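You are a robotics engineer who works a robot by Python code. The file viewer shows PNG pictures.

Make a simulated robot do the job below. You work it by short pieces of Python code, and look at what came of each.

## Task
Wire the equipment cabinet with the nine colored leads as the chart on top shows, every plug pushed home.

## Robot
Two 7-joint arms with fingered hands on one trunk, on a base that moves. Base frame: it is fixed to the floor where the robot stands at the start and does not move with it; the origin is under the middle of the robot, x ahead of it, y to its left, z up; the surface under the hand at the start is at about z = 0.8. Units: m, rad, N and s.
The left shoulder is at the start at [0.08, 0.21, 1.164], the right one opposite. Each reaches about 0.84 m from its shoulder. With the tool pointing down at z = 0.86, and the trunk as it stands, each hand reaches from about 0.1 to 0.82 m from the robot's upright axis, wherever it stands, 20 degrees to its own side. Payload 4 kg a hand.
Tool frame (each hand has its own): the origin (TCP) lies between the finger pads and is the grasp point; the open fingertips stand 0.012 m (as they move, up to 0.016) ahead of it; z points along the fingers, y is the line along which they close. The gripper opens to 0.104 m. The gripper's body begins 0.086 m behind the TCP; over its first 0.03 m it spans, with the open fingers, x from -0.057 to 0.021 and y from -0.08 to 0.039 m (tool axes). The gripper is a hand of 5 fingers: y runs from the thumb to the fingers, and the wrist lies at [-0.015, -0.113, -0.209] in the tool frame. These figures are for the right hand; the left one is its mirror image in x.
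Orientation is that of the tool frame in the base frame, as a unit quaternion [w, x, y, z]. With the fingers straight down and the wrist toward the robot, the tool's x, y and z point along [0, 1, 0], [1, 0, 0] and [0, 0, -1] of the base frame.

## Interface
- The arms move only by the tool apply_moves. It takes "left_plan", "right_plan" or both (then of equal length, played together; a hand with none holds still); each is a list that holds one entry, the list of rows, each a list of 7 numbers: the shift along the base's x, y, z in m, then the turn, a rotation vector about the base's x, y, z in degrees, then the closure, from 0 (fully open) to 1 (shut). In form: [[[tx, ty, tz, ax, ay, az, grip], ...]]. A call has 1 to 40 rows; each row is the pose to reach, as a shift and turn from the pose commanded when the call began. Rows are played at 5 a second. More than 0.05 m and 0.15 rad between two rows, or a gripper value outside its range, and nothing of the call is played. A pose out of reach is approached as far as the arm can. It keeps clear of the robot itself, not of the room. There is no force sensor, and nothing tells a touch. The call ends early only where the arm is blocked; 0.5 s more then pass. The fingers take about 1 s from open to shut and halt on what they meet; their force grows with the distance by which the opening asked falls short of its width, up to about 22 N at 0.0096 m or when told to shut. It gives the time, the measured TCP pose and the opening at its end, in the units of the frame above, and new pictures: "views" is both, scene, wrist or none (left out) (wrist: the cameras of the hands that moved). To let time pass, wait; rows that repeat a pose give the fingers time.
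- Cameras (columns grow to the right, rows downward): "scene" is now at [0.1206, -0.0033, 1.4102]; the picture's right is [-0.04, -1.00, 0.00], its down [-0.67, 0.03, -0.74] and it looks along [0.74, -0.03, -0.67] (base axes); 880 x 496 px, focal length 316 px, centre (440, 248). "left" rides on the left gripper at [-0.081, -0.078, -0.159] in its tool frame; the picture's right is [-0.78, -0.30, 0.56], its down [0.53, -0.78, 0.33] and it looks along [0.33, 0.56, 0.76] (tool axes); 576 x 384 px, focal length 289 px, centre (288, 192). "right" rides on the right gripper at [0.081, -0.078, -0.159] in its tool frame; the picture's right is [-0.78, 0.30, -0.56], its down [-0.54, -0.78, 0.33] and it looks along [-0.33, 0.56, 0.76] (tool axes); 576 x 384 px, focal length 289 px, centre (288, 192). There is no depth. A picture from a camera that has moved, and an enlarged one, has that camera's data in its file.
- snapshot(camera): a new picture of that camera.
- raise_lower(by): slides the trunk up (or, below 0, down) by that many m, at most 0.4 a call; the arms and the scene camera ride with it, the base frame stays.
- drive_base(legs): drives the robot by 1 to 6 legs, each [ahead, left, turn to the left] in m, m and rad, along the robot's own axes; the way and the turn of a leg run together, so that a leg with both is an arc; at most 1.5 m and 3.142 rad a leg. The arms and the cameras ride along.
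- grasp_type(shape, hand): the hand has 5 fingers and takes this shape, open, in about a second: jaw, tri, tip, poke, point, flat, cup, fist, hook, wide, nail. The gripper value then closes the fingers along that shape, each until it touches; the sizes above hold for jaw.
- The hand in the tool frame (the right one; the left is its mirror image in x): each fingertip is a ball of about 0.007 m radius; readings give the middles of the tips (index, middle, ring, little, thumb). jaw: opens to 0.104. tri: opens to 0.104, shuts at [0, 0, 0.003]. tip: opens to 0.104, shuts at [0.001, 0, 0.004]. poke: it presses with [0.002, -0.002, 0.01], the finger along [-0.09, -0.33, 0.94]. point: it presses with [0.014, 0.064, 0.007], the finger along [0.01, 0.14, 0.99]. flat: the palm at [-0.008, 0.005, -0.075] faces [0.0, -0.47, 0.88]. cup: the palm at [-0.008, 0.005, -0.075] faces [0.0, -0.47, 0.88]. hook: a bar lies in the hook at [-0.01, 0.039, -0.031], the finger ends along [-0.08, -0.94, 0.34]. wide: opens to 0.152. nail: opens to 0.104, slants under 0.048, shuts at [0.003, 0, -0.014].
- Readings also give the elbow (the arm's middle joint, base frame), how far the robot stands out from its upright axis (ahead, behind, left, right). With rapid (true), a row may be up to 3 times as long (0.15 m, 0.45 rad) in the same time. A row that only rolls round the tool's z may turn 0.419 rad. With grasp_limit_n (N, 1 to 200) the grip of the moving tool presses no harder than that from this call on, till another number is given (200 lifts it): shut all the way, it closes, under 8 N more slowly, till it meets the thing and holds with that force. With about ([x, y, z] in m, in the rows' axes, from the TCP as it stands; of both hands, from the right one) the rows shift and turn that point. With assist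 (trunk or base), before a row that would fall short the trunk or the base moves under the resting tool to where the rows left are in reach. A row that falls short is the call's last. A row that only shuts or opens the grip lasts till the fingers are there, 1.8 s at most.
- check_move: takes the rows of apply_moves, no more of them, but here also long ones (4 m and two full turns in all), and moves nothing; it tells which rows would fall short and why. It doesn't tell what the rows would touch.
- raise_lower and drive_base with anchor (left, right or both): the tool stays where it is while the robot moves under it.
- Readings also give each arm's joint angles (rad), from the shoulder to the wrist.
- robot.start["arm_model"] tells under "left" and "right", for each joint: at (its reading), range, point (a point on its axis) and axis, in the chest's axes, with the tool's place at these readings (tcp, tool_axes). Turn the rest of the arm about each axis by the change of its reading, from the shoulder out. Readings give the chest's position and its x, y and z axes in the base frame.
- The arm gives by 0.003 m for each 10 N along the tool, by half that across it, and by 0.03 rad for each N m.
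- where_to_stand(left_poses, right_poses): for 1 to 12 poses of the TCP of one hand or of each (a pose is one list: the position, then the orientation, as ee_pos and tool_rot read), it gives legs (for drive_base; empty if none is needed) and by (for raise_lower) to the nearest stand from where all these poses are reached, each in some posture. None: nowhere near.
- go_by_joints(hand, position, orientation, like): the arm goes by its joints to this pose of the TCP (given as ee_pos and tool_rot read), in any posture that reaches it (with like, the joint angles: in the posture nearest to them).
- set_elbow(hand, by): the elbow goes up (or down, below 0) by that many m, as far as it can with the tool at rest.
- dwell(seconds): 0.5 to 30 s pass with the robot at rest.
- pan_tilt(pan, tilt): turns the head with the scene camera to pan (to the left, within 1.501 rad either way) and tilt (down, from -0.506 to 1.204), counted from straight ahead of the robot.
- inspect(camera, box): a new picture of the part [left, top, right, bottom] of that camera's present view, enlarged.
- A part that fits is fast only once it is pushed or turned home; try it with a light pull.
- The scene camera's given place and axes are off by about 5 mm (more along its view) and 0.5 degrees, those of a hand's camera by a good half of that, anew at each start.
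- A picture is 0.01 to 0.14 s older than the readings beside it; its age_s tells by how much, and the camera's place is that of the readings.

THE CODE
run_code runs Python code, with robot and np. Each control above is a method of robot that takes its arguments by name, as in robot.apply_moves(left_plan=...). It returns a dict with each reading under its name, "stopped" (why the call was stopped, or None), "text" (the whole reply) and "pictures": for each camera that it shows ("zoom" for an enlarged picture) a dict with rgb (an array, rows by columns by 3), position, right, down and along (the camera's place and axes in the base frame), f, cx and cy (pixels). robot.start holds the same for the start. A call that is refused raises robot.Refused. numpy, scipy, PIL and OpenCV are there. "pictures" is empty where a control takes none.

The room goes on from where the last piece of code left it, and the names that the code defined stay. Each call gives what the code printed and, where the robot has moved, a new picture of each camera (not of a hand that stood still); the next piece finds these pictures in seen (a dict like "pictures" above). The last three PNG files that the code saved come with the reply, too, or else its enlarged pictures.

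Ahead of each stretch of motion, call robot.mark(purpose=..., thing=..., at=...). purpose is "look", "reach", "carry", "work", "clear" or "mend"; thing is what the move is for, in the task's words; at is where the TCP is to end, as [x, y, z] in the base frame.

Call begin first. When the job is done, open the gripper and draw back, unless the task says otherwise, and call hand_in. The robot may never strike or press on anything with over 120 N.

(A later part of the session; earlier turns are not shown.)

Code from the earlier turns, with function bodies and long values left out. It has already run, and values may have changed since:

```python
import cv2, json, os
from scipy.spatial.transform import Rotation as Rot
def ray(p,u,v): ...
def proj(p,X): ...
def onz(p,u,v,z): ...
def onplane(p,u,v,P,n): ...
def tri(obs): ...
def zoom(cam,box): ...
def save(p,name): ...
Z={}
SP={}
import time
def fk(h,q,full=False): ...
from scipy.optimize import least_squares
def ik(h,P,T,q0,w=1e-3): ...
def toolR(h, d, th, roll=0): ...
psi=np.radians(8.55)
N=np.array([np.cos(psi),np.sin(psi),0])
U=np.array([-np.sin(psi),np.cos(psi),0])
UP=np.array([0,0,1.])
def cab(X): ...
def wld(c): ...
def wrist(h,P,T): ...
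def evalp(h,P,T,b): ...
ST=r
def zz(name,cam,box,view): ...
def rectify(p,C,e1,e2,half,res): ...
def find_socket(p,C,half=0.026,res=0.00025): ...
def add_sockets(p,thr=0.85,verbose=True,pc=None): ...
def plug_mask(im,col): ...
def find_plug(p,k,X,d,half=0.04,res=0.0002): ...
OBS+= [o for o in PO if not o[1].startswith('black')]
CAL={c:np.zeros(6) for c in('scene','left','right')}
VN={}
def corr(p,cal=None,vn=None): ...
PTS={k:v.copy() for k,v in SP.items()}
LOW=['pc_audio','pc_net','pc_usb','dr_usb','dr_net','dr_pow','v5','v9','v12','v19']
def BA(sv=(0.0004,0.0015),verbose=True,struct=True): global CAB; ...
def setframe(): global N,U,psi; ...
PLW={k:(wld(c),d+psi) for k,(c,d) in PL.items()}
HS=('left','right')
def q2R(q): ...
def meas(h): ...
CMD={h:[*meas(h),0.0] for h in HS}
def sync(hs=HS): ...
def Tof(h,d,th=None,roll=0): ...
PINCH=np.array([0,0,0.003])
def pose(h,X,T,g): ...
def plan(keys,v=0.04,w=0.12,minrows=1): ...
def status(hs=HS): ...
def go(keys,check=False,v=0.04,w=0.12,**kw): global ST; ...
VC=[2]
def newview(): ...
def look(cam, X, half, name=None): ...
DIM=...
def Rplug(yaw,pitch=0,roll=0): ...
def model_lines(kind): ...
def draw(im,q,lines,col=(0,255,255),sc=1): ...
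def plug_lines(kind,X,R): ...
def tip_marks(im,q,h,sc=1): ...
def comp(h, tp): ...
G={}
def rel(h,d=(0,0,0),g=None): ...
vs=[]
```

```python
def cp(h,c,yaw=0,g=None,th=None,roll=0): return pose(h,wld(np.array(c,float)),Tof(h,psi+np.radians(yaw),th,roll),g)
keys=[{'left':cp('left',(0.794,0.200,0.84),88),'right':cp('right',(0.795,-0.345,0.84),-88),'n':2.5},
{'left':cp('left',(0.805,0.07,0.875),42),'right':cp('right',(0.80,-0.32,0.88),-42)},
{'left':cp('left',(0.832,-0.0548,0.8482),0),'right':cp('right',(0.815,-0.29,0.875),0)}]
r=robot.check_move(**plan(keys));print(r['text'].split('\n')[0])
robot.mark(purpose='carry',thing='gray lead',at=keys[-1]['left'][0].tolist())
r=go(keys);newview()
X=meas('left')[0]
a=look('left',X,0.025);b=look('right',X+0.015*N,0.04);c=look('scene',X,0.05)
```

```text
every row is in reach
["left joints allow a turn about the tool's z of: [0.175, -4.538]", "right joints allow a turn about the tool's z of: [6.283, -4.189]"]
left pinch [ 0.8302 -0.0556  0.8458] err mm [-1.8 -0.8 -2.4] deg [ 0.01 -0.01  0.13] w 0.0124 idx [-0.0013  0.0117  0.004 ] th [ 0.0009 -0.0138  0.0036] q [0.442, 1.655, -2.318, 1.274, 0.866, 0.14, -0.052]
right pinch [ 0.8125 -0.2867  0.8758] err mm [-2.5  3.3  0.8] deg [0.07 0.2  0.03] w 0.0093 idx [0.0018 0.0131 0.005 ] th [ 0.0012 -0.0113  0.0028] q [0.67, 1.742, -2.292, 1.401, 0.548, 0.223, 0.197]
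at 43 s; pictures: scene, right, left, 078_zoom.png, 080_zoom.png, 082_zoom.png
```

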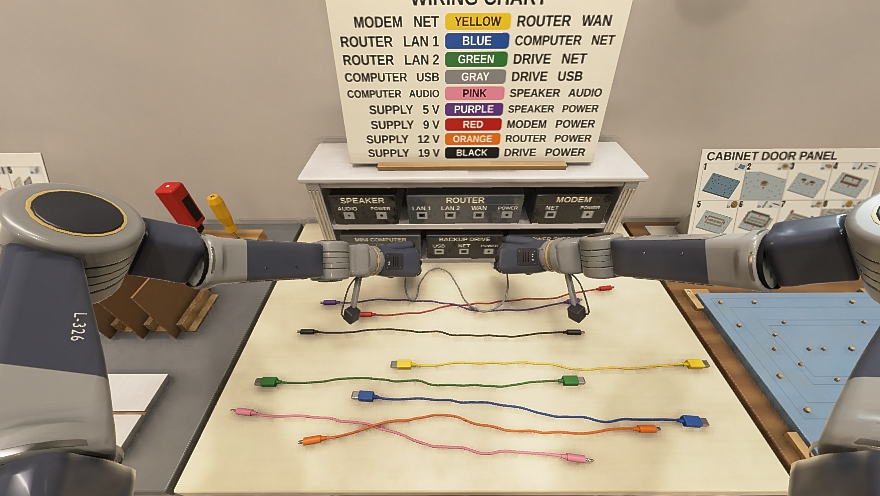

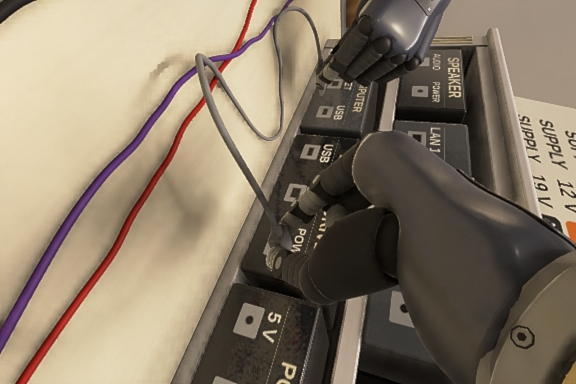

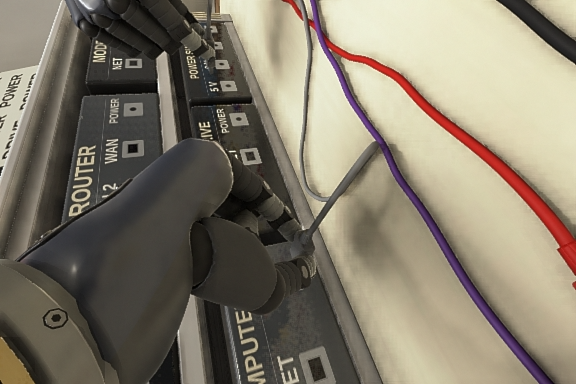

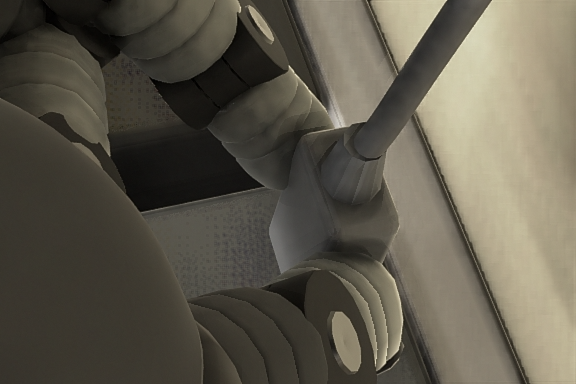

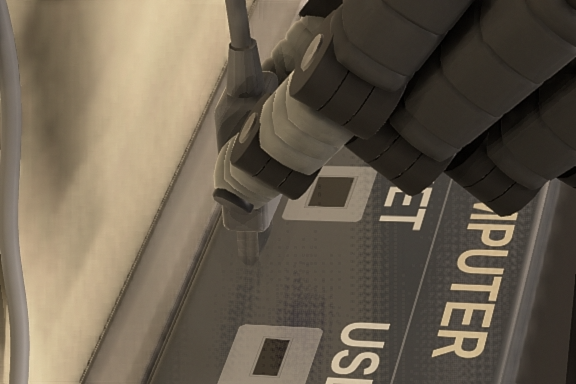

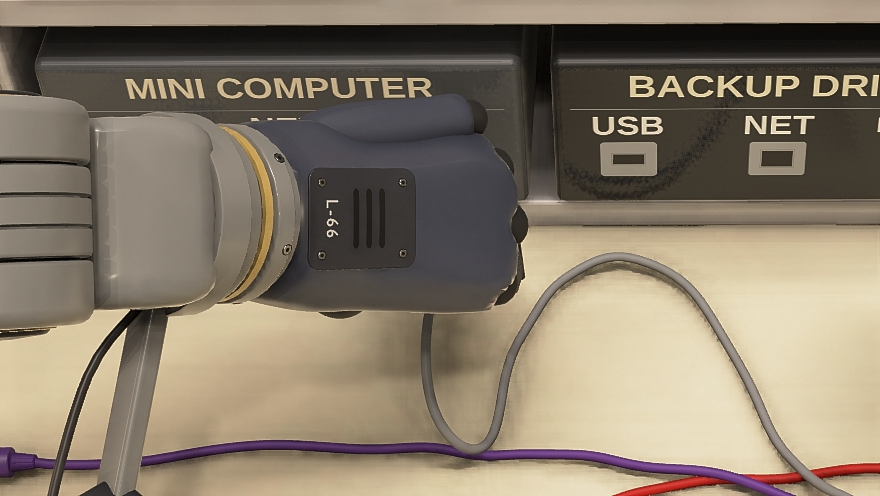

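```python
def enh(im,lo=1,hi=97,gam=0.7):
    a,b=np.percentile(im,lo),np.percentile(im,hi);return (np.clip((im-a)/(b-a),0,1)**gam*255).astype(np.uint8)
def grid(im,step=50):
    im=im.copy();H,W=im.shape[:2]
    for x in range(0,W,step): cv2.line(im,(x,0),(x,6),(255,255,0));cv2.putText(im,str(x),(x+2,16),0,0.35,(255,255,0))
    for y in range(step,H,step): cv2.line(im,(0,y),(6,y),(255,255,0));cv2.putText(im,str(y),(8,y+4),0,0.35,(255,255,0))
    return im
def other(h): return 'right' if h=='left' else 'left'
def pinchpt(h): P,T=meas(h);return P+T@PINCH
def pair(h):
    X=pinchpt(h);return look(h,X-0.003*UP,0.02),look(other(h),X+0.005*N-0.003*UP,0.03)
VW={h:pair(h) for h in HS}
save(np.vstack([np.hstack([grid(enh(z['rgb'])) for z in VW[h]]) for h in HS]),'g.png')
```

```text
at 43 s; pictures: g.png
```

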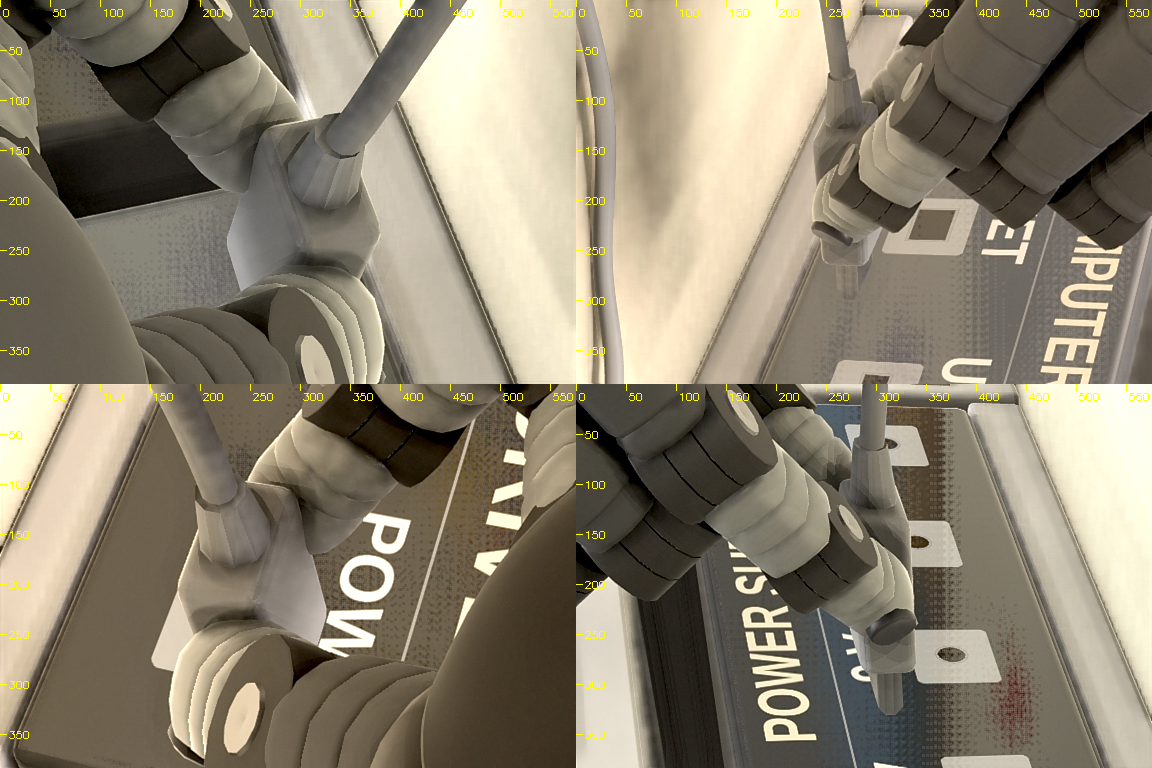

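```python
INH={}
def plugpose(h):
    P,T=meas(h);x,R=INH[h];return P+T@x,T@R
def setplug(h,X,R):
    P,T=meas(h);INH[h]=(T.T@(X-P),T.T@R)
def show(h,kind,views,X=None,R=None,sock=None):
    if X is None: X,R=plugpose(h)
    out=[]
    for z in views:
        q=corr(z);im=enh(z['rgb']);draw(im,q,plug_lines(kind,X,R));
        if sock: draw(im,q,sock_lines(sock),(255,0,0))
        out.append(grid(im))
    return np.hstack(out)
def sock_lines(k):
    c=np.array([[1,1],[1,-1],[-1,-1],[-1,1],[1,1]])*[0.0122,0.0102]
    return [SP[k]+c[:,:1]*U+c[:,1:]*UP,np.array([SP[k]-0.002*U,SP[k]+0.002*U]),np.array([SP[k]-0.002*UP,SP[k]+0.002*UP])]
DIM['usb']['h']=0.009
for h in HS: setplug(h,pinchpt(h)+0.004*N-0.003*UP,Rplug(psi))
save(np.vstack([show(h,'usb',VW[h],sock='pc_usb' if h=='left' else 'v9') for h in HS]),'g.png')
```

```text
at 43 s; pictures: g.png
```

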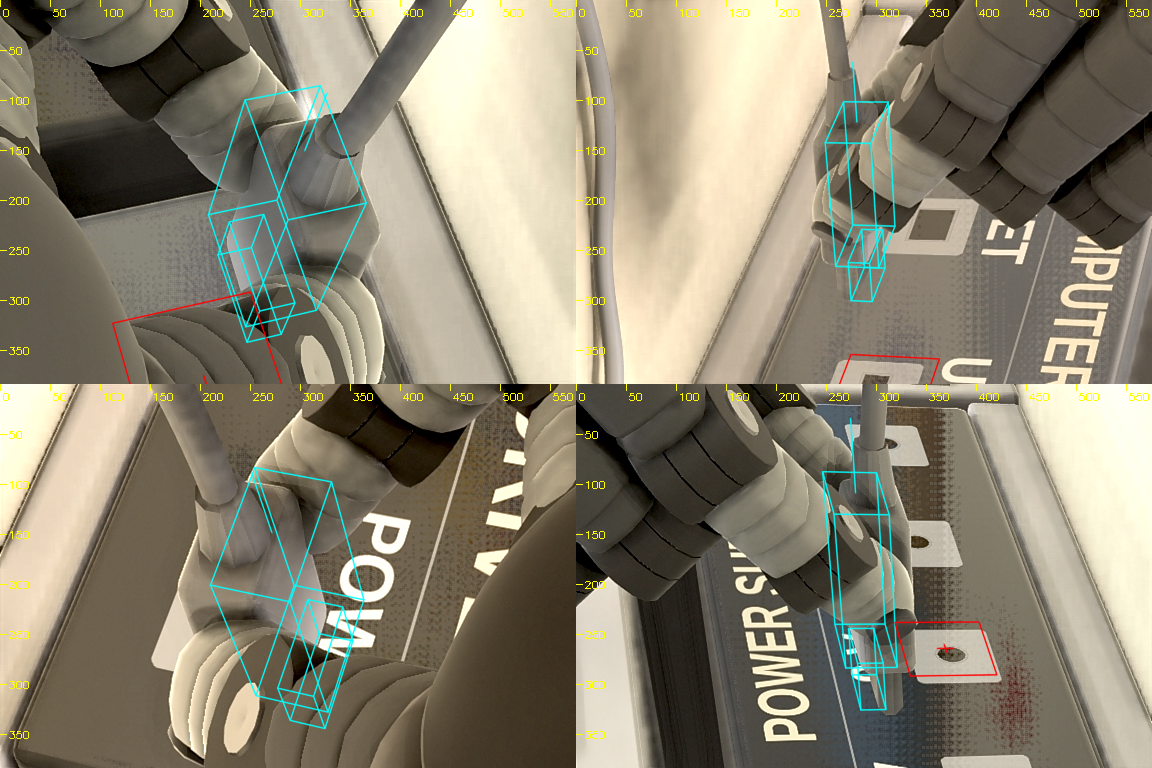

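```python
def sockets_from(cam,names,thr=0.86):
    out=[]
    p=dict(robot.snapshot(camera=cam)['pictures'][cam]);p['cam']=cam;p['view']=cam+str(VC[0]);q=corr(p);H,W=p['rgb'].shape[:2]
    for k in names:
        uv=proj(q,SP[k])
        if not((SP[k]-q['position'])@q['along']>0 and 8<uv[0]<W-8 and 8<uv[1]<H-8): continue
        r0=find_socket(q,SP[k],half=0.019)
        if not r0 or r0[1]<0.7: continue
        z=look(cam,SP[k],0.025);r=find_socket(corr(z),SP[k],half=0.019)
        if r and r[1]>thr:
            OBS.append(({kk:v for kk,v in z.items() if kk!='rgb'},k,r[0],0.00025*z['f']/np.linalg.norm(SP[k]-z['position'])));out.append((k,round(r[1],2),round(float(r[2][0])*1e3,1),round(float(r[2][1])*1e3,1)))
    print(cam,out)
for h in HS: sockets_from(h,SP)
t=time.time();BA();setframe();print(time.time()-t)
save(np.vstack([show(h,'usb',VW[h],sock='pc_usb' if h=='left' else 'v9') for h in HS]),'g.png')
```

```text
left [('wan', 0.89, -3.2, 1.5), ('rt_pow', 0.89, -3.3, 1.5), ('md_net', 0.9, -3.4, 1.5), ('dr_net', 0.88, -3.3, 1.0), ('dr_pow', 0.88, -3.3, 1.0), ('v5', 0.88, -3.4, 1.2)]
right [('spk_pow', 0.88, 1.9, 3.0), ('pc_usb', 0.88, 2.0, 2.5), ('dr_usb', 0.89, 1.6, 2.4), ('v5', 0.9, 1.0, 1.9)]
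rms 0.3054901473085742 n 412 cab 7.890540866350342 [0.8859 0.8428 0.959  0.8052] sd [0.0017 0.0005 0.0008 0.0007 0.0008]
scene [-0.6539  0.4227  7.5545  1.883   2.5241 10.1695] [0.9592 0.8857 0.9631 1.2898 1.3386 1.4293]
left [-1.1928 -0.7888 -0.1567  2.1238 -4.9354  0.7729] [0.7869 0.683  0.8464 1.6476 1.3814 1.3855]
right [-1.6475  2.4021  1.8339  1.1648 -2.226  -1.6193] [0.7868 0.6428 0.6439 1.4805 1.3425 1.4014]
left0 [-0.2  0.2 -0.2  0.  -0.9  1.2]
left2 [ 0.1 -0.   0.1 -0.   0.  -0.6]
left6 [ 0.  -0.2  0.1  0.4  0.1 -0.4]
right0 [-0.2  0.1  0.2 -0.7 -1.  -0.9]
right2 [-0.1 -0.1 -0.   1.2 -0.7  0.3]
right3 [-0.1 -0.1  0.1  0.2 -0.5 -0.1]
right6 [ 0.4  0.2 -0.2 -0.5  2.   0.4]
scene0 [-0.1 -0.1 -0.1 -0.3  0.   0.2]
scene1 [-0.   0.1 -0.2  0.3 -0.1  0.1]
scene2 [0.2 0.  0.3 0.1 0.2 0.2]
9.544636726379395
at 43 s; pictures: g.png
```

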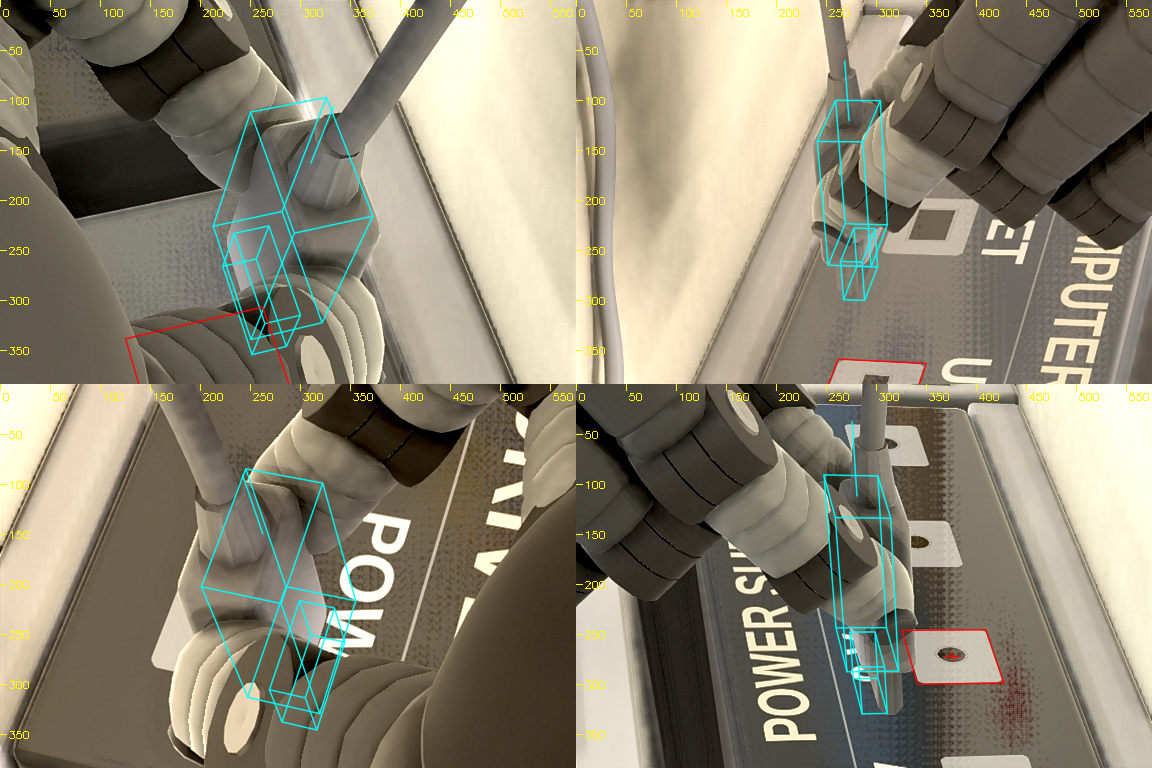

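```python
from scipy.spatial import ConvexHull
_sp=np.array([[np.cos(a)*np.cos(b),np.sin(a)*np.cos(b),np.sin(b)] for a in np.linspace(0,2*np.pi,8,endpoint=False) for b in(-np.pi/2,-np.pi/4,0,np.pi/4,np.pi/2)])
RL=0.0095
def part_pts(kind,part):
    D=DIM[kind];L=D['L']/2;a=np.linspace(0,2*np.pi,32,endpoint=False)
    ring=lambda x,r: np.c_[np.full(32,x),r*np.cos(a),r*np.sin(a)]
    if part=='relief': return np.vstack([ring(-L,D.get('r0',0.004)),ring(-L-RL,0.0027)])
    x0,x1,w,h,rr=(-L,L,D['w'],D.get('h'),0.0012) if part=='body' else (L-0.002,L+D['tl'],D['tw'],D.get('th'),0.001)
    if h is None: return np.vstack([ring(x0,w/2-rr*0.7),ring(x0+rr*0.7,w/2),ring(x1-rr*0.7,w/2),ring(x1,w/2-rr*0.7)])
    c=np.array([[x,y*(w/2-rr),z*(h/2-rr)] for x in(x0+rr,x1-rr) for y in(-1,1) for z in(-1,1)])
    return (c[:,None]+rr*_sp[None]).reshape(-1,3)
def hull(q,kind,part,X,R):
    uv=proj(q,X+part_pts(kind,part)@R.T);H=ConvexHull(uv);return uv[H.vertices],H.equations
def keypt(kind,name):
    D=DIM[kind];return np.array([{'rear':-D['L']/2-RL,'end':D['L']/2+D['tl'],'front':D['L']/2,'back':-D['L']/2}[name],0,0])
def fitplug(kind,views,marks,X0,R0,pr=(4,4,4,10,10,10),verbose=True):
    qs=[corr(z) for z in views]
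    def un(x): return X0+R0@x[:3]*1e-3,R0@Rot.from_rotvec(np.radians(x[3:])).as_matrix()
    def f(x):
        X,R=un(x);res=[x/np.array(pr)]
        for q,m in zip(qs,marks):
            s=q['f']/((X0-q['position'])@q['along'])*0.0003
            for part,pts in m.items():
                if len(pts)==0: continue
                if part in('body','tip','relief'):
                    eq=hull(q,kind,part,X,R)[1];res.append((np.array(pts)@eq[:,:2].T+eq[:,2]).max(1)/s)
                else: res.append((proj(q,X+R@keypt(kind,part))-np.array(pts))/s)
        return np.concatenate(res)
    def J(x):
        f0=f(x);return np.stack([(f(x+0.02*e)-f0)/0.02 for e in np.eye(6)],1)
    s=least_squares(f,np.zeros(6),J,loss='soft_l1');X,R=un(s.x)
    if verbose: print('fit',s.x.round(2),'rms',np.sqrt(np.mean(s.fun[6:]**2)).round(2),'sd',np.sqrt(np.diag(np.linalg.inv(s.jac.T@s.jac))).round(2))
    return X,R
def angs(R):
    e=Rot.from_matrix(R).as_euler('ZYX');return np.degrees([(e[0]-psi+np.pi)%(2*np.pi)-np.pi,-e[1],e[2]]).round(1)
def show(h,kind,views,X=None,R=None,sock=None,marks=None):
    if X is None: X,R=plugpose(h)
    out=[]
    for i,z in enumerate(views):
        q=corr(z);im=enh(z['rgb'])
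        for part in('body','tip','relief'):
            cv2.polylines(im,[((hull(q,kind,part,X,R)[0]-.5)*16).round().astype(np.int32)],True,(0,255,255) if kind!='x' else (255,255,255),1,cv2.LINE_AA,4)
        if sock: draw(im,q,sock_lines(sock),(255,0,0))
        if marks:
            for part,pts in marks[i].items():
                for p_ in np.array(pts).reshape(-1,2): cv2.circle(im,(int(p_[0]),int(p_[1])),1,(255,0,255),-1)
        out.append(grid(im))
    return np.hstack(out)
M={'left':[{'body':[(300,123),(255,148),(243,190),(230,228),(232,265),(368,195),(376,220),(368,260)],'rear':(341,138)},
{'tip':[(272,297),(261,280),(282,280)],'body':[(255,262),(285,263),(246,245),(293,245),(240,150)],'rear':(266,78)}],
'right':[{'body':[(270,100),(303,140),(315,185),(324,215),(188,165),(181,190),(188,230)],'rear':(220,112)},
{'tip':[(315,330),(297,305),(327,305)],'body':[(290,286),(333,288),(282,265),(339,265),(333,150)],'rear':(297,62)}]}
for h in HS:
    X,R=fitplug('usb',VW[h],M[h],*plugpose(h));setplug(h,X,R);print(h,cab(X-pinchpt(h))*1e3,angs(R),'end',cab(X+R@keypt('usb','end')))
save(np.vstack([show(h,'usb',VW[h]) for h in HS]),'g.png')
```

```text
fit [ 0.84  1.23 -1.42 -1.86  1.32 -1.25] rms 1.47 sd [0.28 0.24 0.16 2.34 0.6  1.19]
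left [ 4.8355  1.2383 -4.4159] [-1.2 -1.3 -1.9] end [ 0.8575 -0.0541  0.8409]
fit [ 1.17 -0.62 -3.28  1.46  0.   -0.93] rms 0.86 sd [0.23 0.25 0.13 1.69 0.42 1.06]
right [ 5.1731 -0.6119 -6.2841] [-0.9 -0.   1.5] end [ 0.8404 -0.2869  0.8695]
at 43 s; pictures: g.png
```

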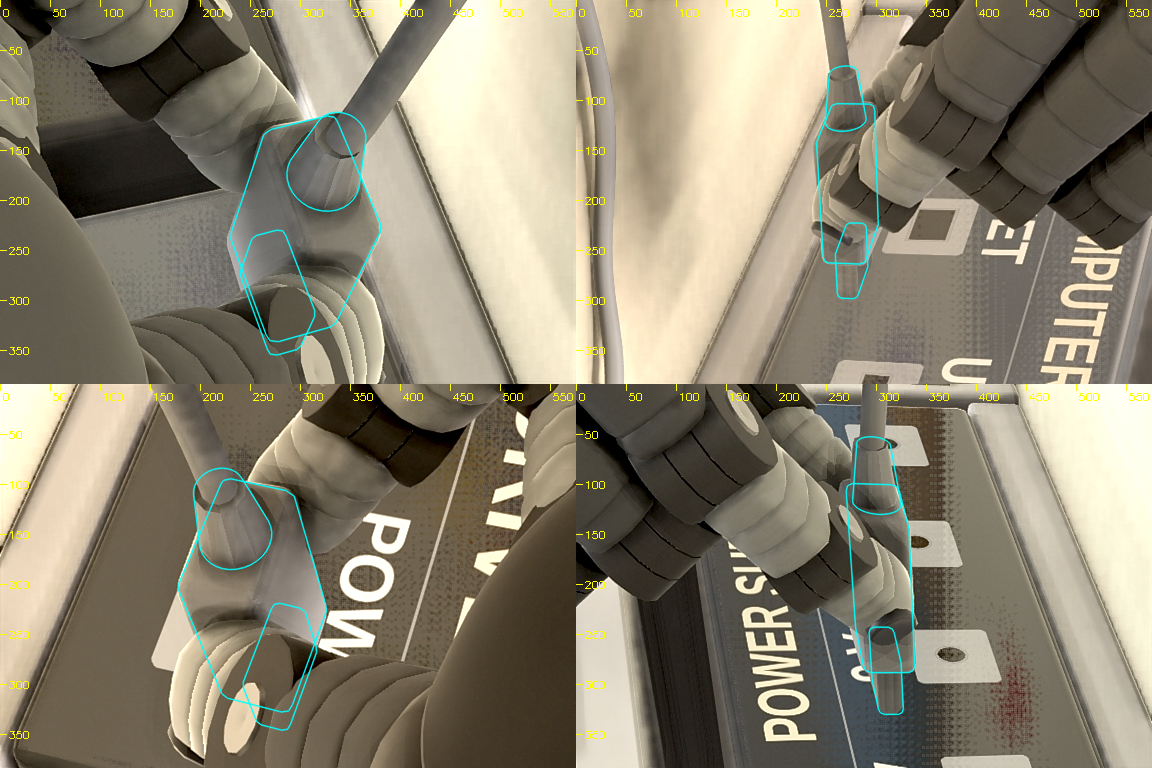

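```python
def aim(h,kind,sock,gap,du=0,dz=0,roll=0,g=None):
    D=DIM[kind];x,Rh=INH[h];Rd=Rplug(psi,0,np.radians(roll));X=SP[sock]-N*(D['L']/2+D['tl']+gap)+du*U+dz*UP
    T=Rd@Rh.T;P=X-T@x;Pm,Tm=meas(h)
    return (P-(Pm-CMD[h][0]),T@Tm.T@CMD[h][1],g)
def offs(h,kind,sock):
    X,R=plugpose(h);e=cab(X+R@keypt(kind,'end')-SP[sock])*1e3;print(h,'end-socket mm',e.round(1),'angles',angs(R));return e
k={'left':aim('left','usb','pc_usb',0.003),'n':4}
robot.mark(purpose='carry',thing='gray lead',at=k['left'][0].tolist())
r=go([k]);newview();offs('left','usb','pc_usb')
VW['left']=pair('left');save(show('left','usb',VW['left'],sock='pc_usb'),'g.png');print(ST['right_grip_width'])
```

```text
["left joints allow a turn about the tool's z of: [0.175, -4.363]"]
left pinch [ 0.8561 -0.0554  0.849 ] err mm [-1.2 -0.9 -0.4] deg [-0.07  0.12 -0.17] w 0.0124 idx [-0.0013  0.0117  0.004 ] th [ 0.0009 -0.0138  0.0036] q [0.361, 1.665, -2.368, 1.176, 0.867, 0.155, -0.002]
left end-socket mm [-2.4 -0.3  2. ] angles [-0.3 -0.1 -0.1]
0.0093
at 44 s; pictures: scene, left, g.png
```

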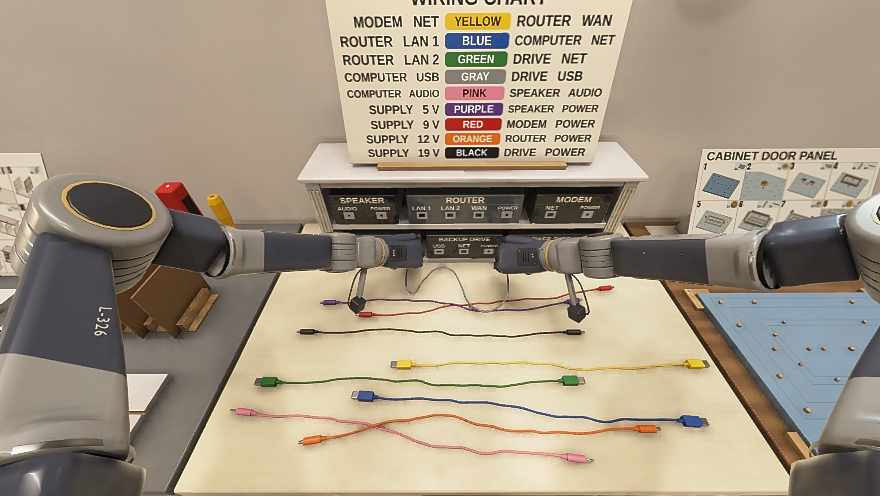

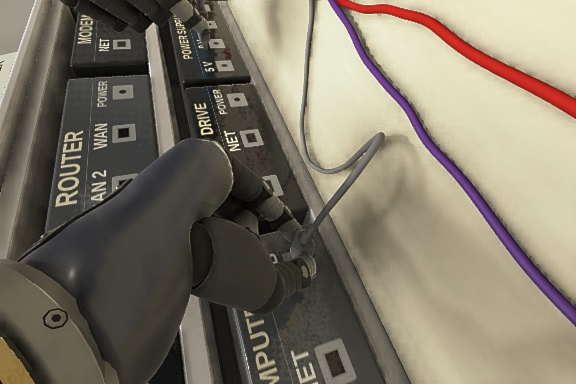

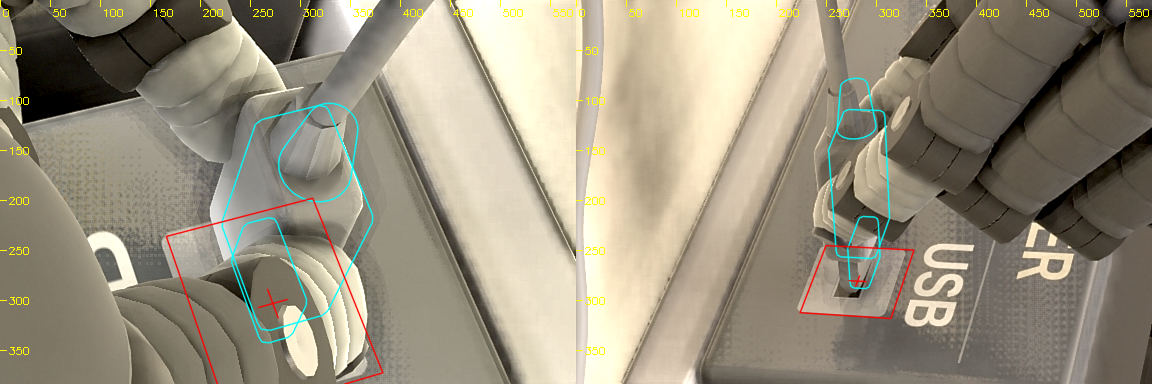

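```python
def camR(p):
    R=np.stack([p['right'],p['down'],p['along']],1);u,_,vt=np.linalg.svd(R);return u@vt
def snap(cam):
    p=dict(robot.snapshot(camera=cam)['pictures'][cam]);p['cam']=cam;p['view']=cam+str(VC[0]);return p
def fkw(h,S):
    P,T=fk(h,S[h+'_joint angles']);A=np.array(S['chest axes']).T;return np.array(S['chest position'])+A@P,A@T
for h in HS:
    for S_,p in((robot.start,robot.start['pictures'][h]),(ST,snap(h))):
        P=np.array(S_[h+'_ee_pos']);T=q2R(S_[h+'_tool_rot'])
        print(h,T.T@(p['position']-P),np.degrees(Rot.from_matrix(T.T@camR(p)).as_rotvec()),'fk-ee',(fkw(h,S_)[0]-P)*1e3)
    print('cmd',CMD[h][1].T@(p['position']-CMD[h][0]))
    print(p['position'],snap(h)['position'],VW[h][0]['position'],ST['pictures'].keys(),seen[h]['position'] if h in seen else None)
print(VW['right'][0]['position'],VW['left'][1]['position'],VW['right'][0]['along'],VW['left'][1]['along'])
```

```text
left [-0.08   -0.0775 -0.1572] [ -38.3882  -38.5499 -143.7192] fk-ee [-3.5823  0.855  -0.3131]
left [-0.0808 -0.0775 -0.1589] [ -38.77    -38.4068 -143.5931] fk-ee [-1.7572 -1.0196  3.1453]
cmd [-0.0815 -0.0772 -0.1595]
[0.6731 0.1106 0.9051] [0.6731 0.1106 0.9051] [0.6731 0.1106 0.9051] dict_keys([]) [0.6731 0.1106 0.9051]
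right [ 0.08   -0.0789 -0.1587] [-38.6626  38.7235 143.6169] fk-ee [-3.9578 -1.1838  0.8924]
right [ 0.0828 -0.0803 -0.1571] [-38.5798  38.3413 143.6785] fk-ee [-1.7664 -1.5219  1.926 ]
cmd [ 0.0834 -0.0775 -0.1594]
[ 0.6858 -0.2754  0.9309] [ 0.6858 -0.2754  0.9309] [ 0.6856 -0.2753  0.931 ] dict_keys([]) [ 0.6858 -0.2754  0.9309]
[ 0.6856 -0.2753  0.931 ] [ 0.6858 -0.2754  0.9309] [ 0.6902  0.6563 -0.3047] [ 0.6902  0.6564 -0.3046]
at 44 s; pictures: none, as the robot has not moved
```

```python
MOUNT={'left':(np.array([-0.081,-0.078,-0.159]),Rot.from_rotvec(np.radians([-38.6,-38.5,-143.65])).as_matrix()),'right':(np.array([0.081,-0.078,-0.159]),Rot.from_rotvec(np.radians([-38.6,38.5,143.65])).as_matrix())}
_MC={}
def toolfrom(h,p):
    T=camR(p)@MOUNT[h][1].T;return np.array(p['position'])-T@MOUNT[h][0],T
def meas(h):
    key=(h,ST['clock'])
    if key not in _MC: _MC[key]=toolfrom(h,snap(h))
    return _MC[key]
for h in HS: sockets_from(h,SP)
def BA(sv=(0.00008,0.0003),verbose=True):
    global CAB
    views=sorted({o[0]['view'] for o in OBS});ids=sorted({o[1] for o in OBS});cams=list(CAL)
    n=len(OBS);pos=np.array([o[0]['position'] for o in OBS]);Rc=np.array([camR(o[0]) for o in OBS])
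    F=np.array([o[0]['f'] for o in OBS]);C=np.array([[o[0]['cx'],o[0]['cy']] for o in OBS]);uv=np.array([o[2] for o in OBS]);sg=np.array([o[3] for o in OBS])
    ci=np.array([cams.index(o[0]['cam']) for o in OBS]);vi=np.array([views.index(o[0]['view']) for o in OBS]);pi=np.array([ids.index(o[1]) for o in OBS])
    x0=np.r_[np.concatenate([CAL[c] for c in cams]),np.concatenate([VN.get(v,np.zeros(6)) for v in views]),np.concatenate([PTS[k] for k in ids]),CAB]
    nv=len(views);pc=np.r_[[.004,.004,.007],[.006]*3,[.0025]*3,[.0035]*3,[.0025]*3,[.0035]*3]
    isS=np.array([k in SP for k in ids]);isL=np.array([k in LOW for k in ids])
    def f(x):
        cal=x[:18].reshape(3,6);vn=x[18:18+6*nv].reshape(-1,6);P=x[18+6*nv:-5].reshape(-1,3);a,n0,zl,zu,zp=x[-5:]
        e=cal[ci]+vn[vi];d=np.einsum('nij,ni->nj',Rc,P[pi]-pos)-e[:,:3];d=Rot.from_rotvec(-e[:,3:]).apply(d)
        r=(C+F[:,None]*d[:,:2]/d[:,2:]-uv)/sg[:,None]
        return np.r_[r.ravel(),x[:18]/pc,(vn/np.r_[[sv[0]]*3,[sv[1]]*3]).ravel(),(P[isS]@np.array([np.cos(a),np.sin(a),0])-n0)/0.0002,(P[isS,2]-np.where(isL[isS],zl,zu))/0.0002,(P[~isS,2]-zp)/0.001]
    s=least_squares(f,x0,x_scale=0.001,loss='soft_l1',f_scale=2.0);x=s.x
    for i,c in enumerate(cams): CAL[c]=x[6*i:6*i+6]
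    for i,v in enumerate(views): VN[v]=x[18+6*i:24+6*i]
    for i,k in enumerate(ids): PTS[k]=x[18+6*nv+3*i:21+6*nv+3*i]
    CAB=x[-5:];sd=np.sqrt(np.diag(np.linalg.inv(s.jac.T@s.jac)));setframe()
    if verbose:
        r=s.fun[:2*n].reshape(-1,2)
        print('rms',np.sqrt(np.mean(r**2)).round(2),'cab',np.degrees(CAB[0]).round(2),CAB[1:],'sd',sd[-5:])
        for i,c in enumerate(cams): print(c,(CAL[c]*1e3).round(1),(sd[6*i:6*i+6]*1e3).round(1))
        if verbose>1:
            for i,v in enumerate(views): print(v,(VN[v]*1e3).round(2),np.sqrt(np.mean(r[vi==i]**2)).round(2))
BA(verbose=2)
save(show('left','usb',VW['left'],sock='pc_usb'),'g.png')
```

```text
left [('wan', 0.91, 0.9, -1.5), ('rt_pow', 0.9, 0.9, -1.5), ('md_net', 0.91, 0.9, -1.5), ('dr_net', 0.91, 0.9, -1.2), ('dr_pow', 0.91, 1.0, -1.3), ('v5', 0.89, 1.1, -1.2)]
right [('dr_usb', 0.9, -0.2, 1.3), ('v5', 0.91, -0.2, 1.0)]
rms 0.49 cab 7.87 [0.8857 0.8423 0.9586 0.805 ] sd [0.0009 0.0002 0.0004 0.0004 0.0006]
scene [ 0.2  1.   7.7  2.1  2.9 10.4] [0.6 0.6 0.5 0.6 0.6 0.5]
left [-0.4 -1.8 -0.2  1.3 -4.8  1.7] [0.6 0.4 0.4 0.9 0.9 0.6]
right [-2.1  3.4  2.   1.5 -1.4 -1.7] [0.5 0.4 0.4 0.9 0.8 0.7]
left0 [-0.05  0.05 -0.   -0.27 -0.46  0.19] 0.57
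left2 [ 0.04 -0.02 -0.01  0.14  0.36 -0.16] 0.46
left6 [-0.11 -0.09 -0.04  0.54 -0.96 -0.07] 0.79
left7 [ 0.13  0.05  0.06 -0.33  1.17  0.06] 0.66
right0 [-0.05  0.05  0.04 -0.93 -0.53 -0.34] 0.35
right2 [ 0.   -0.07 -0.01  1.07 -0.01  0.28] 0.4
right3 [-0.08 -0.01  0.04 -0.   -0.27 -0.05] 1.3
right6 [ 0.08  0.01 -0.05  0.06  0.69  0.1 ] 1.15
right7 [ 0.05  0.02 -0.02 -0.07  0.2  -0.02] 1.17
scene0 [-0.02  0.   -0.01 -0.17 -0.11  0.02] 0.33
scene1 [-0.01 -0.01 -0.01  0.2  -0.14 -0.01] 0.32
scene2 [ 0.03  0.01  0.03 -0.02  0.28  0.01] 0.29
at 44 s; pictures: g.png
```

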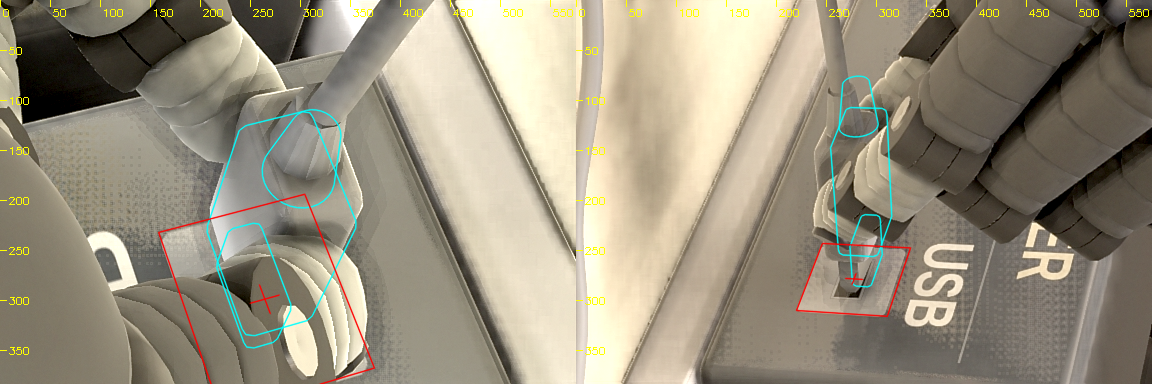

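```python
SV=(0.0007,0.002)
BA(sv=SV,verbose=2)
def pin(cam,verbose=True):
    view=cam+str(VC[0])
    if not any(o[0]['view']==view for o in OBS):
        import io,contextlib
        with contextlib.redirect_stdout(io.StringIO()): sockets_from(cam,SP)
    ob=[o for o in OBS if o[0]['view']==view]
    if ob:
        f=lambda x: np.r_[np.concatenate([(proj(corr(o[0],vn=x),PTS[o[1]])-o[2])/o[3] for o in ob]),x/np.r_[[SV[0]]*3,[SV[1]]*3]]
        s=least_squares(f,np.zeros(6),x_scale=0.001,loss='soft_l1',f_scale=2.0);VN[view]=s.x
        if verbose: print('pin',view,len(ob),(s.x*1e3).round(1),'rms',np.sqrt(np.mean(s.fun[:-6]**2)).round(2))
    elif verbose: print('pin',view,'no sockets')
_SN={}
def meas(h):
    key=(h,ST['clock'],VC[0])
    if key not in _SN: _SN[key]={k:v for k,v in snap(h).items() if k!='rgb'}
    return toolfrom(h,corr(_SN[key],cal=np.zeros(6)))
Ml=[{'body':[(285,90),(232,135),(213,200),(220,245),(350,160),(359,185),(352,225)],'rear':(326,107)},
{'tip':[(263,272),(284,272),(273,288)],'body':[(258,256),(288,254),(240,160)],'rear':(262,93)}]
X,R=fitplug('usb',VW['left'],Ml,*plugpose('left'));setplug('left',X,R);offs('left','usb','pc_usb');print(cab(X-pinchpt('left'))*1e3)
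z=look('right',SP['pc_usb']-0.005*N,0.01)
a=show('left','usb',VW['left'],sock='pc_usb',marks=Ml)
b=cv2.resize(enh(z['rgb'])[96:288,144:432],None,fx=2,fy=2,interpolation=cv2.INTER_CUBIC)
save(np.vstack([a,np.hstack([b,show('left','usb',[z],sock='pc_usb')])]),'g.png')
```

```text
rms 0.22 cab 7.91 [0.8856 0.8429 0.9591 0.8055] sd [0.0018 0.0006 0.0009 0.0009 0.001 ]
scene [-0.7 -0.   7.4  1.3  2.7  9.9] [1.1 1.1 1.3 1.6 1.6 1.7]
left [-0.8 -0.7 -0.1  2.  -4.8  0.6] [0.9 0.7 0.9 1.8 1.4 1.4]
right [-1.5  2.4  1.6  1.  -1.8 -1.6] [0.9 0.7 0.8 1.7 1.5 1.5]
left0 [-0.45  0.37 -0.37  0.37 -1.18  1.23] 0.31
left2 [ 0.12 -0.05  0.06 -0.07 -0.34 -0.71] 0.15
left6 [-0.32 -0.57  0.08  0.21 -0.42 -0.65] 0.22
left7 [0.6  0.16 0.22 0.11 0.6  0.37] 0.19
right0 [-0.41  0.07  0.33 -0.61 -1.34 -1.19] 0.2
right2 [-0.22 -0.15  0.02  1.28 -1.07 -0.04] 0.26
right3 [-0.3  -0.05  0.28  0.01 -0.66 -0.05] 0.09
right6 [ 0.42  0.16 -0.26 -0.12  1.21  0.49] 0.14
right7 [ 0.41  0.13 -0.26 -0.18  1.3   0.23] 0.18
scene0 [-0.21 -0.23  0.01 -0.34  0.17  0.24] 0.23
scene1 [-0.06  0.1  -0.33  0.29  0.05  0.33] 0.22
scene2 [0.25 0.12 0.39 0.2  0.07 0.29] 0.2
fit [-1.43 -1.58 -0.47  1.95 -0.79  0.53] rms 1.75 sd [0.39 0.23 0.17 2.21 0.59 1.27]
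left end-socket mm [-3.  -1.7  1.5] angles [0.2 0.8 1.9]
[ 3.4747 -0.1159 -4.7251]
at 44 s; pictures: g.png
```

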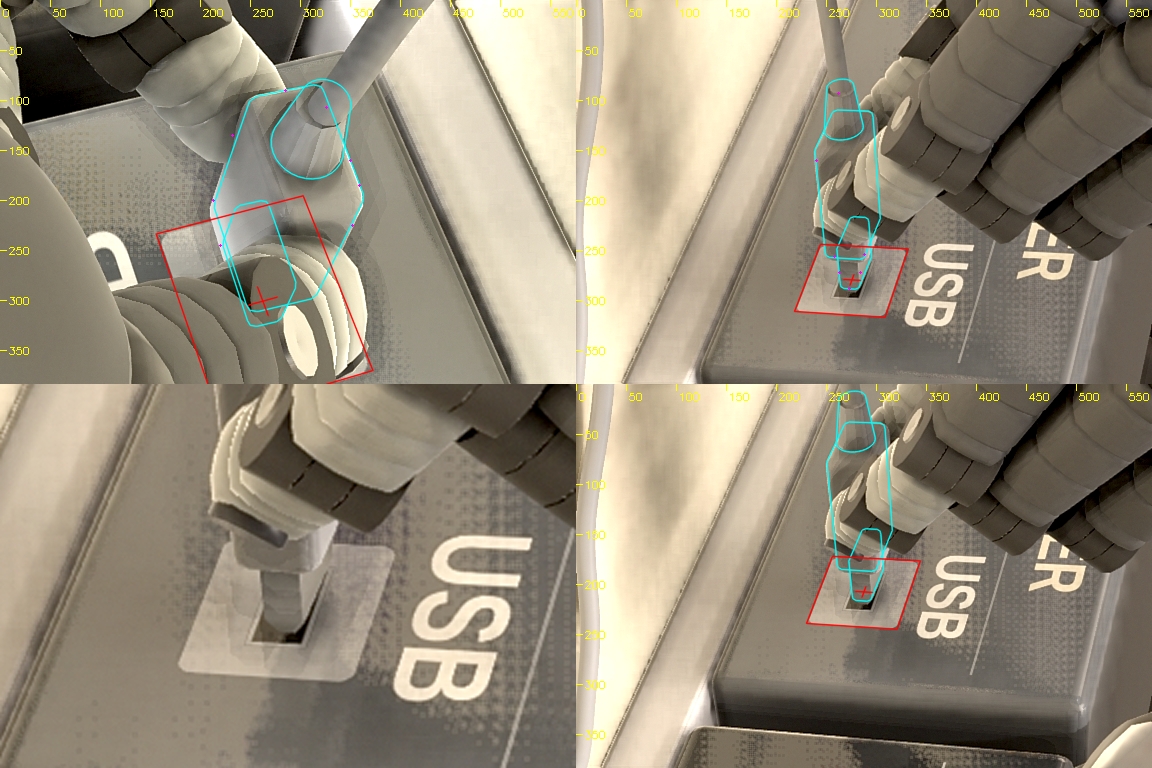

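```python
def after(h,kind,sock,both=True):
    newview();pin(h);
    if both: pin(other(h))
    status([h]);offs(h,kind,sock);VW[h]=pair(h);save(show(h,kind,VW[h],sock=sock),'g.png')
def status(hs=HS):
    for h in hs:
        P,T=meas(h);e=Rot.from_matrix(T@CMD[h][1].T).as_rotvec()
        ft=np.array(ST[h+'_fingertips'])*1e3
        print(h,'pinch',cab(P+T@PINCH),'err mm',(cab(P-CMD[h][0])*1e3).round(1),'deg',np.degrees(cab(e)).round(1),'w',ST[h+'_grip_width'],'idx',ft[0],'th',ft[4])
def go(keys,v=0.04,w=0.12,quiet=False,**kw):
    global ST
    pl=plan(keys,v,w)
    c=robot.check_move(**pl)['text']
    if not c.startswith('every row is in reach') and not kw.pop('force',False): print('NOT MOVED',c);raise RuntimeError('reach')
    r=robot.apply_moves(**pl,**kw);ST=r;newview()
    for k,rows in pl.items():
        h=k[:-5];row=np.array(rows[0][-1])
        CMD[h]=[CMD[h][0]+row[:3],Rot.from_rotvec(np.radians(row[3:6])).as_matrix()@CMD[h][1],row[6]]
    extra=[l for l in r['text'].split('\n') if not l.startswith(('clock','left','right','trunk t','robot x','stands','chest','head'))]
    if r['stopped']: print('STOPPED',r['stopped']);print(r['text'])
    elif extra: print(extra)
    if not quiet: status([k[:-5] for k in pl])
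    return r
def after(h,kind,sock,both=True):
    pin(h)
    if both: pin(other(h))
    status([h]);offs(h,kind,sock);VW[h]=pair(h);save(show(h,kind,VW[h],sock=sock),'g.png')
keys=[{'left':aim('left','usb','pc_usb',0.0015,du=-0.0002),'n':2},{'left':aim('left','usb','pc_usb',-0.005,du=-0.0002),'n':2}]
robot.mark(purpose='work',thing='gray lead',at=keys[-1]['left'][0].tolist())
r=go(keys,quiet=True);after('left','usb','pc_usb')
```

```text
pin left8 7 [ 0.7 -0.5  0.8 -0.2  1.  -1.4] rms 0.37
pin right8 2 [ 0.4  0.1 -0.2 -0.1  1.3  0.2] rms 0.16
left pinch [ 0.8626 -0.055   0.8471] err mm [-2.8 -2.  -1.1] deg [-0.1  0.1 -0.2] w 0.0125 idx [-1.  11.   3.6] th [ -0.4 -15.    1.6]
left end-socket mm [ 2.8 -1.2 -0.6] angles [-0.1 -0.1 -0. ]
at 46 s; pictures: scene, left, g.png
```

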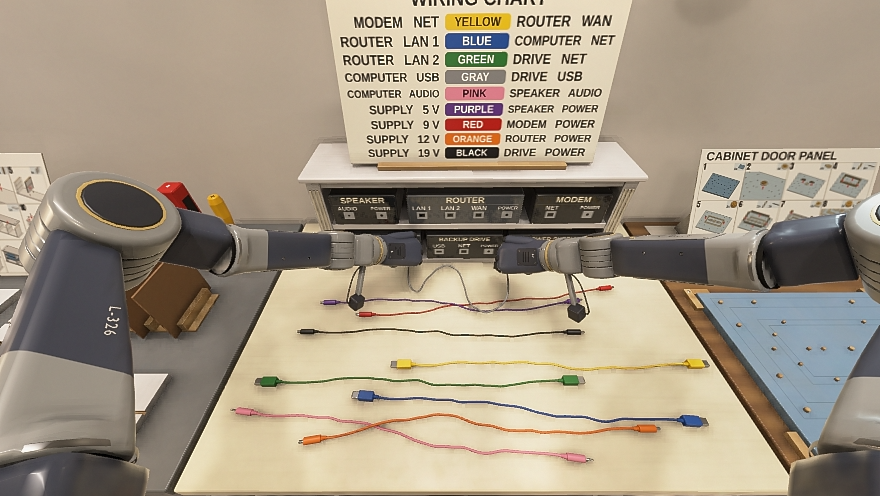

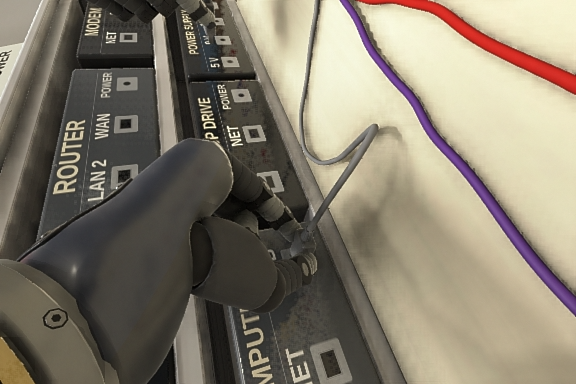

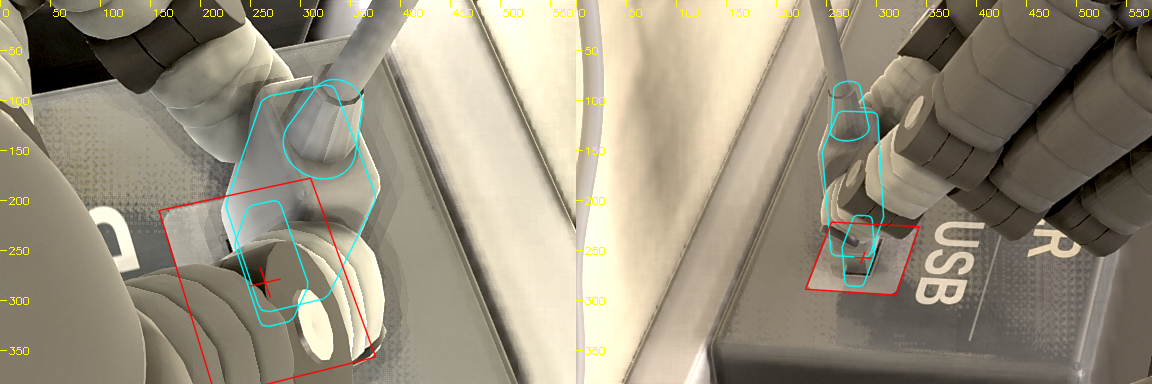

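```python
def big(cam,X,half=0.018,sc=None):
    z=look(cam,X,half);q=corr(z);uv=proj(q,X);H,W=z['rgb'].shape[:2];hh=min(half*q['f']/((X-q['position'])@q['along']),H/2);hw=hh*1.5
    x0=int(np.clip(uv[0]-hw,0,max(W-2*hw,0)));y0=int(np.clip(uv[1]-hh,0,max(H-2*hh,0)));w=int(2*hw)//3*3;h_=w*2//3;s=576/w
    o=dict(z);o['rgb']=cv2.resize(z['rgb'][y0:y0+h_,x0:x0+w],(576,384),interpolation=cv2.INTER_CUBIC);o['f']=z['f']*s;o['cx']=(z['cx']-x0)*s;o['cy']=(z['cy']-y0)*s
    return o
z=big('right',SP['pc_usb']-0.008*N,0.02);z2=big('left',pinchpt('left')-0.003*UP,0.02)
save(np.hstack([grid(enh(z2['rgb'])),grid(enh(z['rgb']))]),'g.png')
```

```text
at 46 s; pictures: g.png
```

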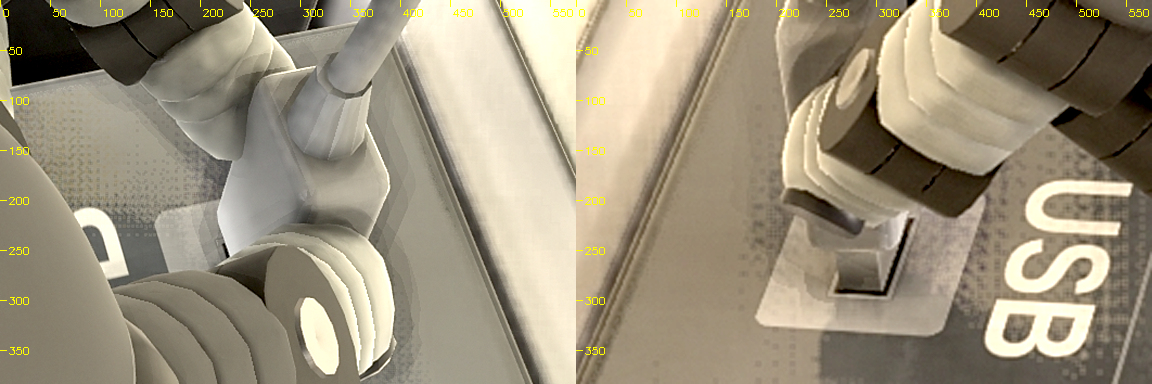

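```python
Ml=[{'body':[(290,72),(248,115),(222,180),(222,235),(378,150),(388,180),(378,215)],'rear':(348,75)},
{'tip':[(259,265),(260,280)],'body':[(260,249),(290,249),(201,30),(203,70)]}]
X,R=fitplug('usb',[z2,z],Ml,*plugpose('left'));setplug('left',X,R);offs('left','usb','pc_usb');print(cab(X-pinchpt('left'))*1e3)
save(show('left','usb',[z2,z],sock='pc_usb',marks=Ml),'g.png')
```

```text
fit [-1.16 -0.78 -0.02 -0.69 -2.25  1.2 ] rms 1.03 sd [0.35 0.26 0.16 2.   0.63 1.22]
left end-socket mm [ 1.7 -1.5  0.3] angles [ 1.2  2.2 -0.7]
[ 2.2393 -1.0786 -4.7925]
at 46 s; pictures: g.png
```

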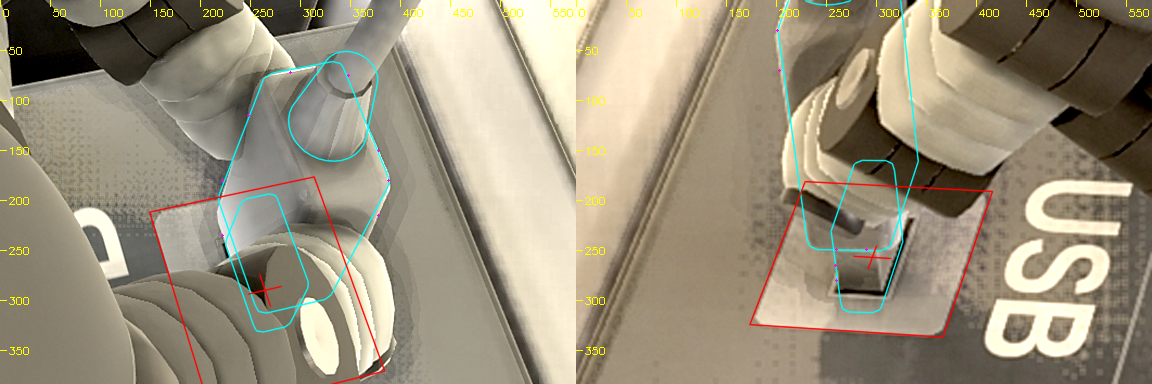

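```python
keys=[{'left':rel('left',(0.010,0.0007,0)),'n':3}]
robot.mark(purpose='work',thing='gray lead',at=keys[-1]['left'][0].tolist())
r=go(keys,quiet=True);pin('left');pin('right');status(['left']);offs('left','usb','pc_usb')
z=big('right',SP['pc_usb']-0.008*N,0.02);z2=big('left',pinchpt('left')-0.003*UP,0.02)
save(show('left','usb',[z2,z],SP['pc_usb']-0.0135*N,Rplug(psi),sock='pc_usb'),'g.png')
```

```text
pin left9 7 [ 1.2  0.2  1.6 -1.7  2.1 -0.1] rms 0.34
pin right9 2 [-1.5  0.5 -0.1 -1.7 -2.4  0.9] rms 0.25
left pinch [ 0.8666 -0.0563  0.847 ] err mm [-8.8 -4.  -1.2] deg [-0.1  0.4 -0.4] w 0.0105 idx [-0.8 11.9  4.1] th [ -3.7 -11.6   2.6]
left end-socket mm [ 5.6 -2.9  0. ] angles [ 1.   1.8 -0.8]
at 47 s; pictures: scene, left, g.png
```

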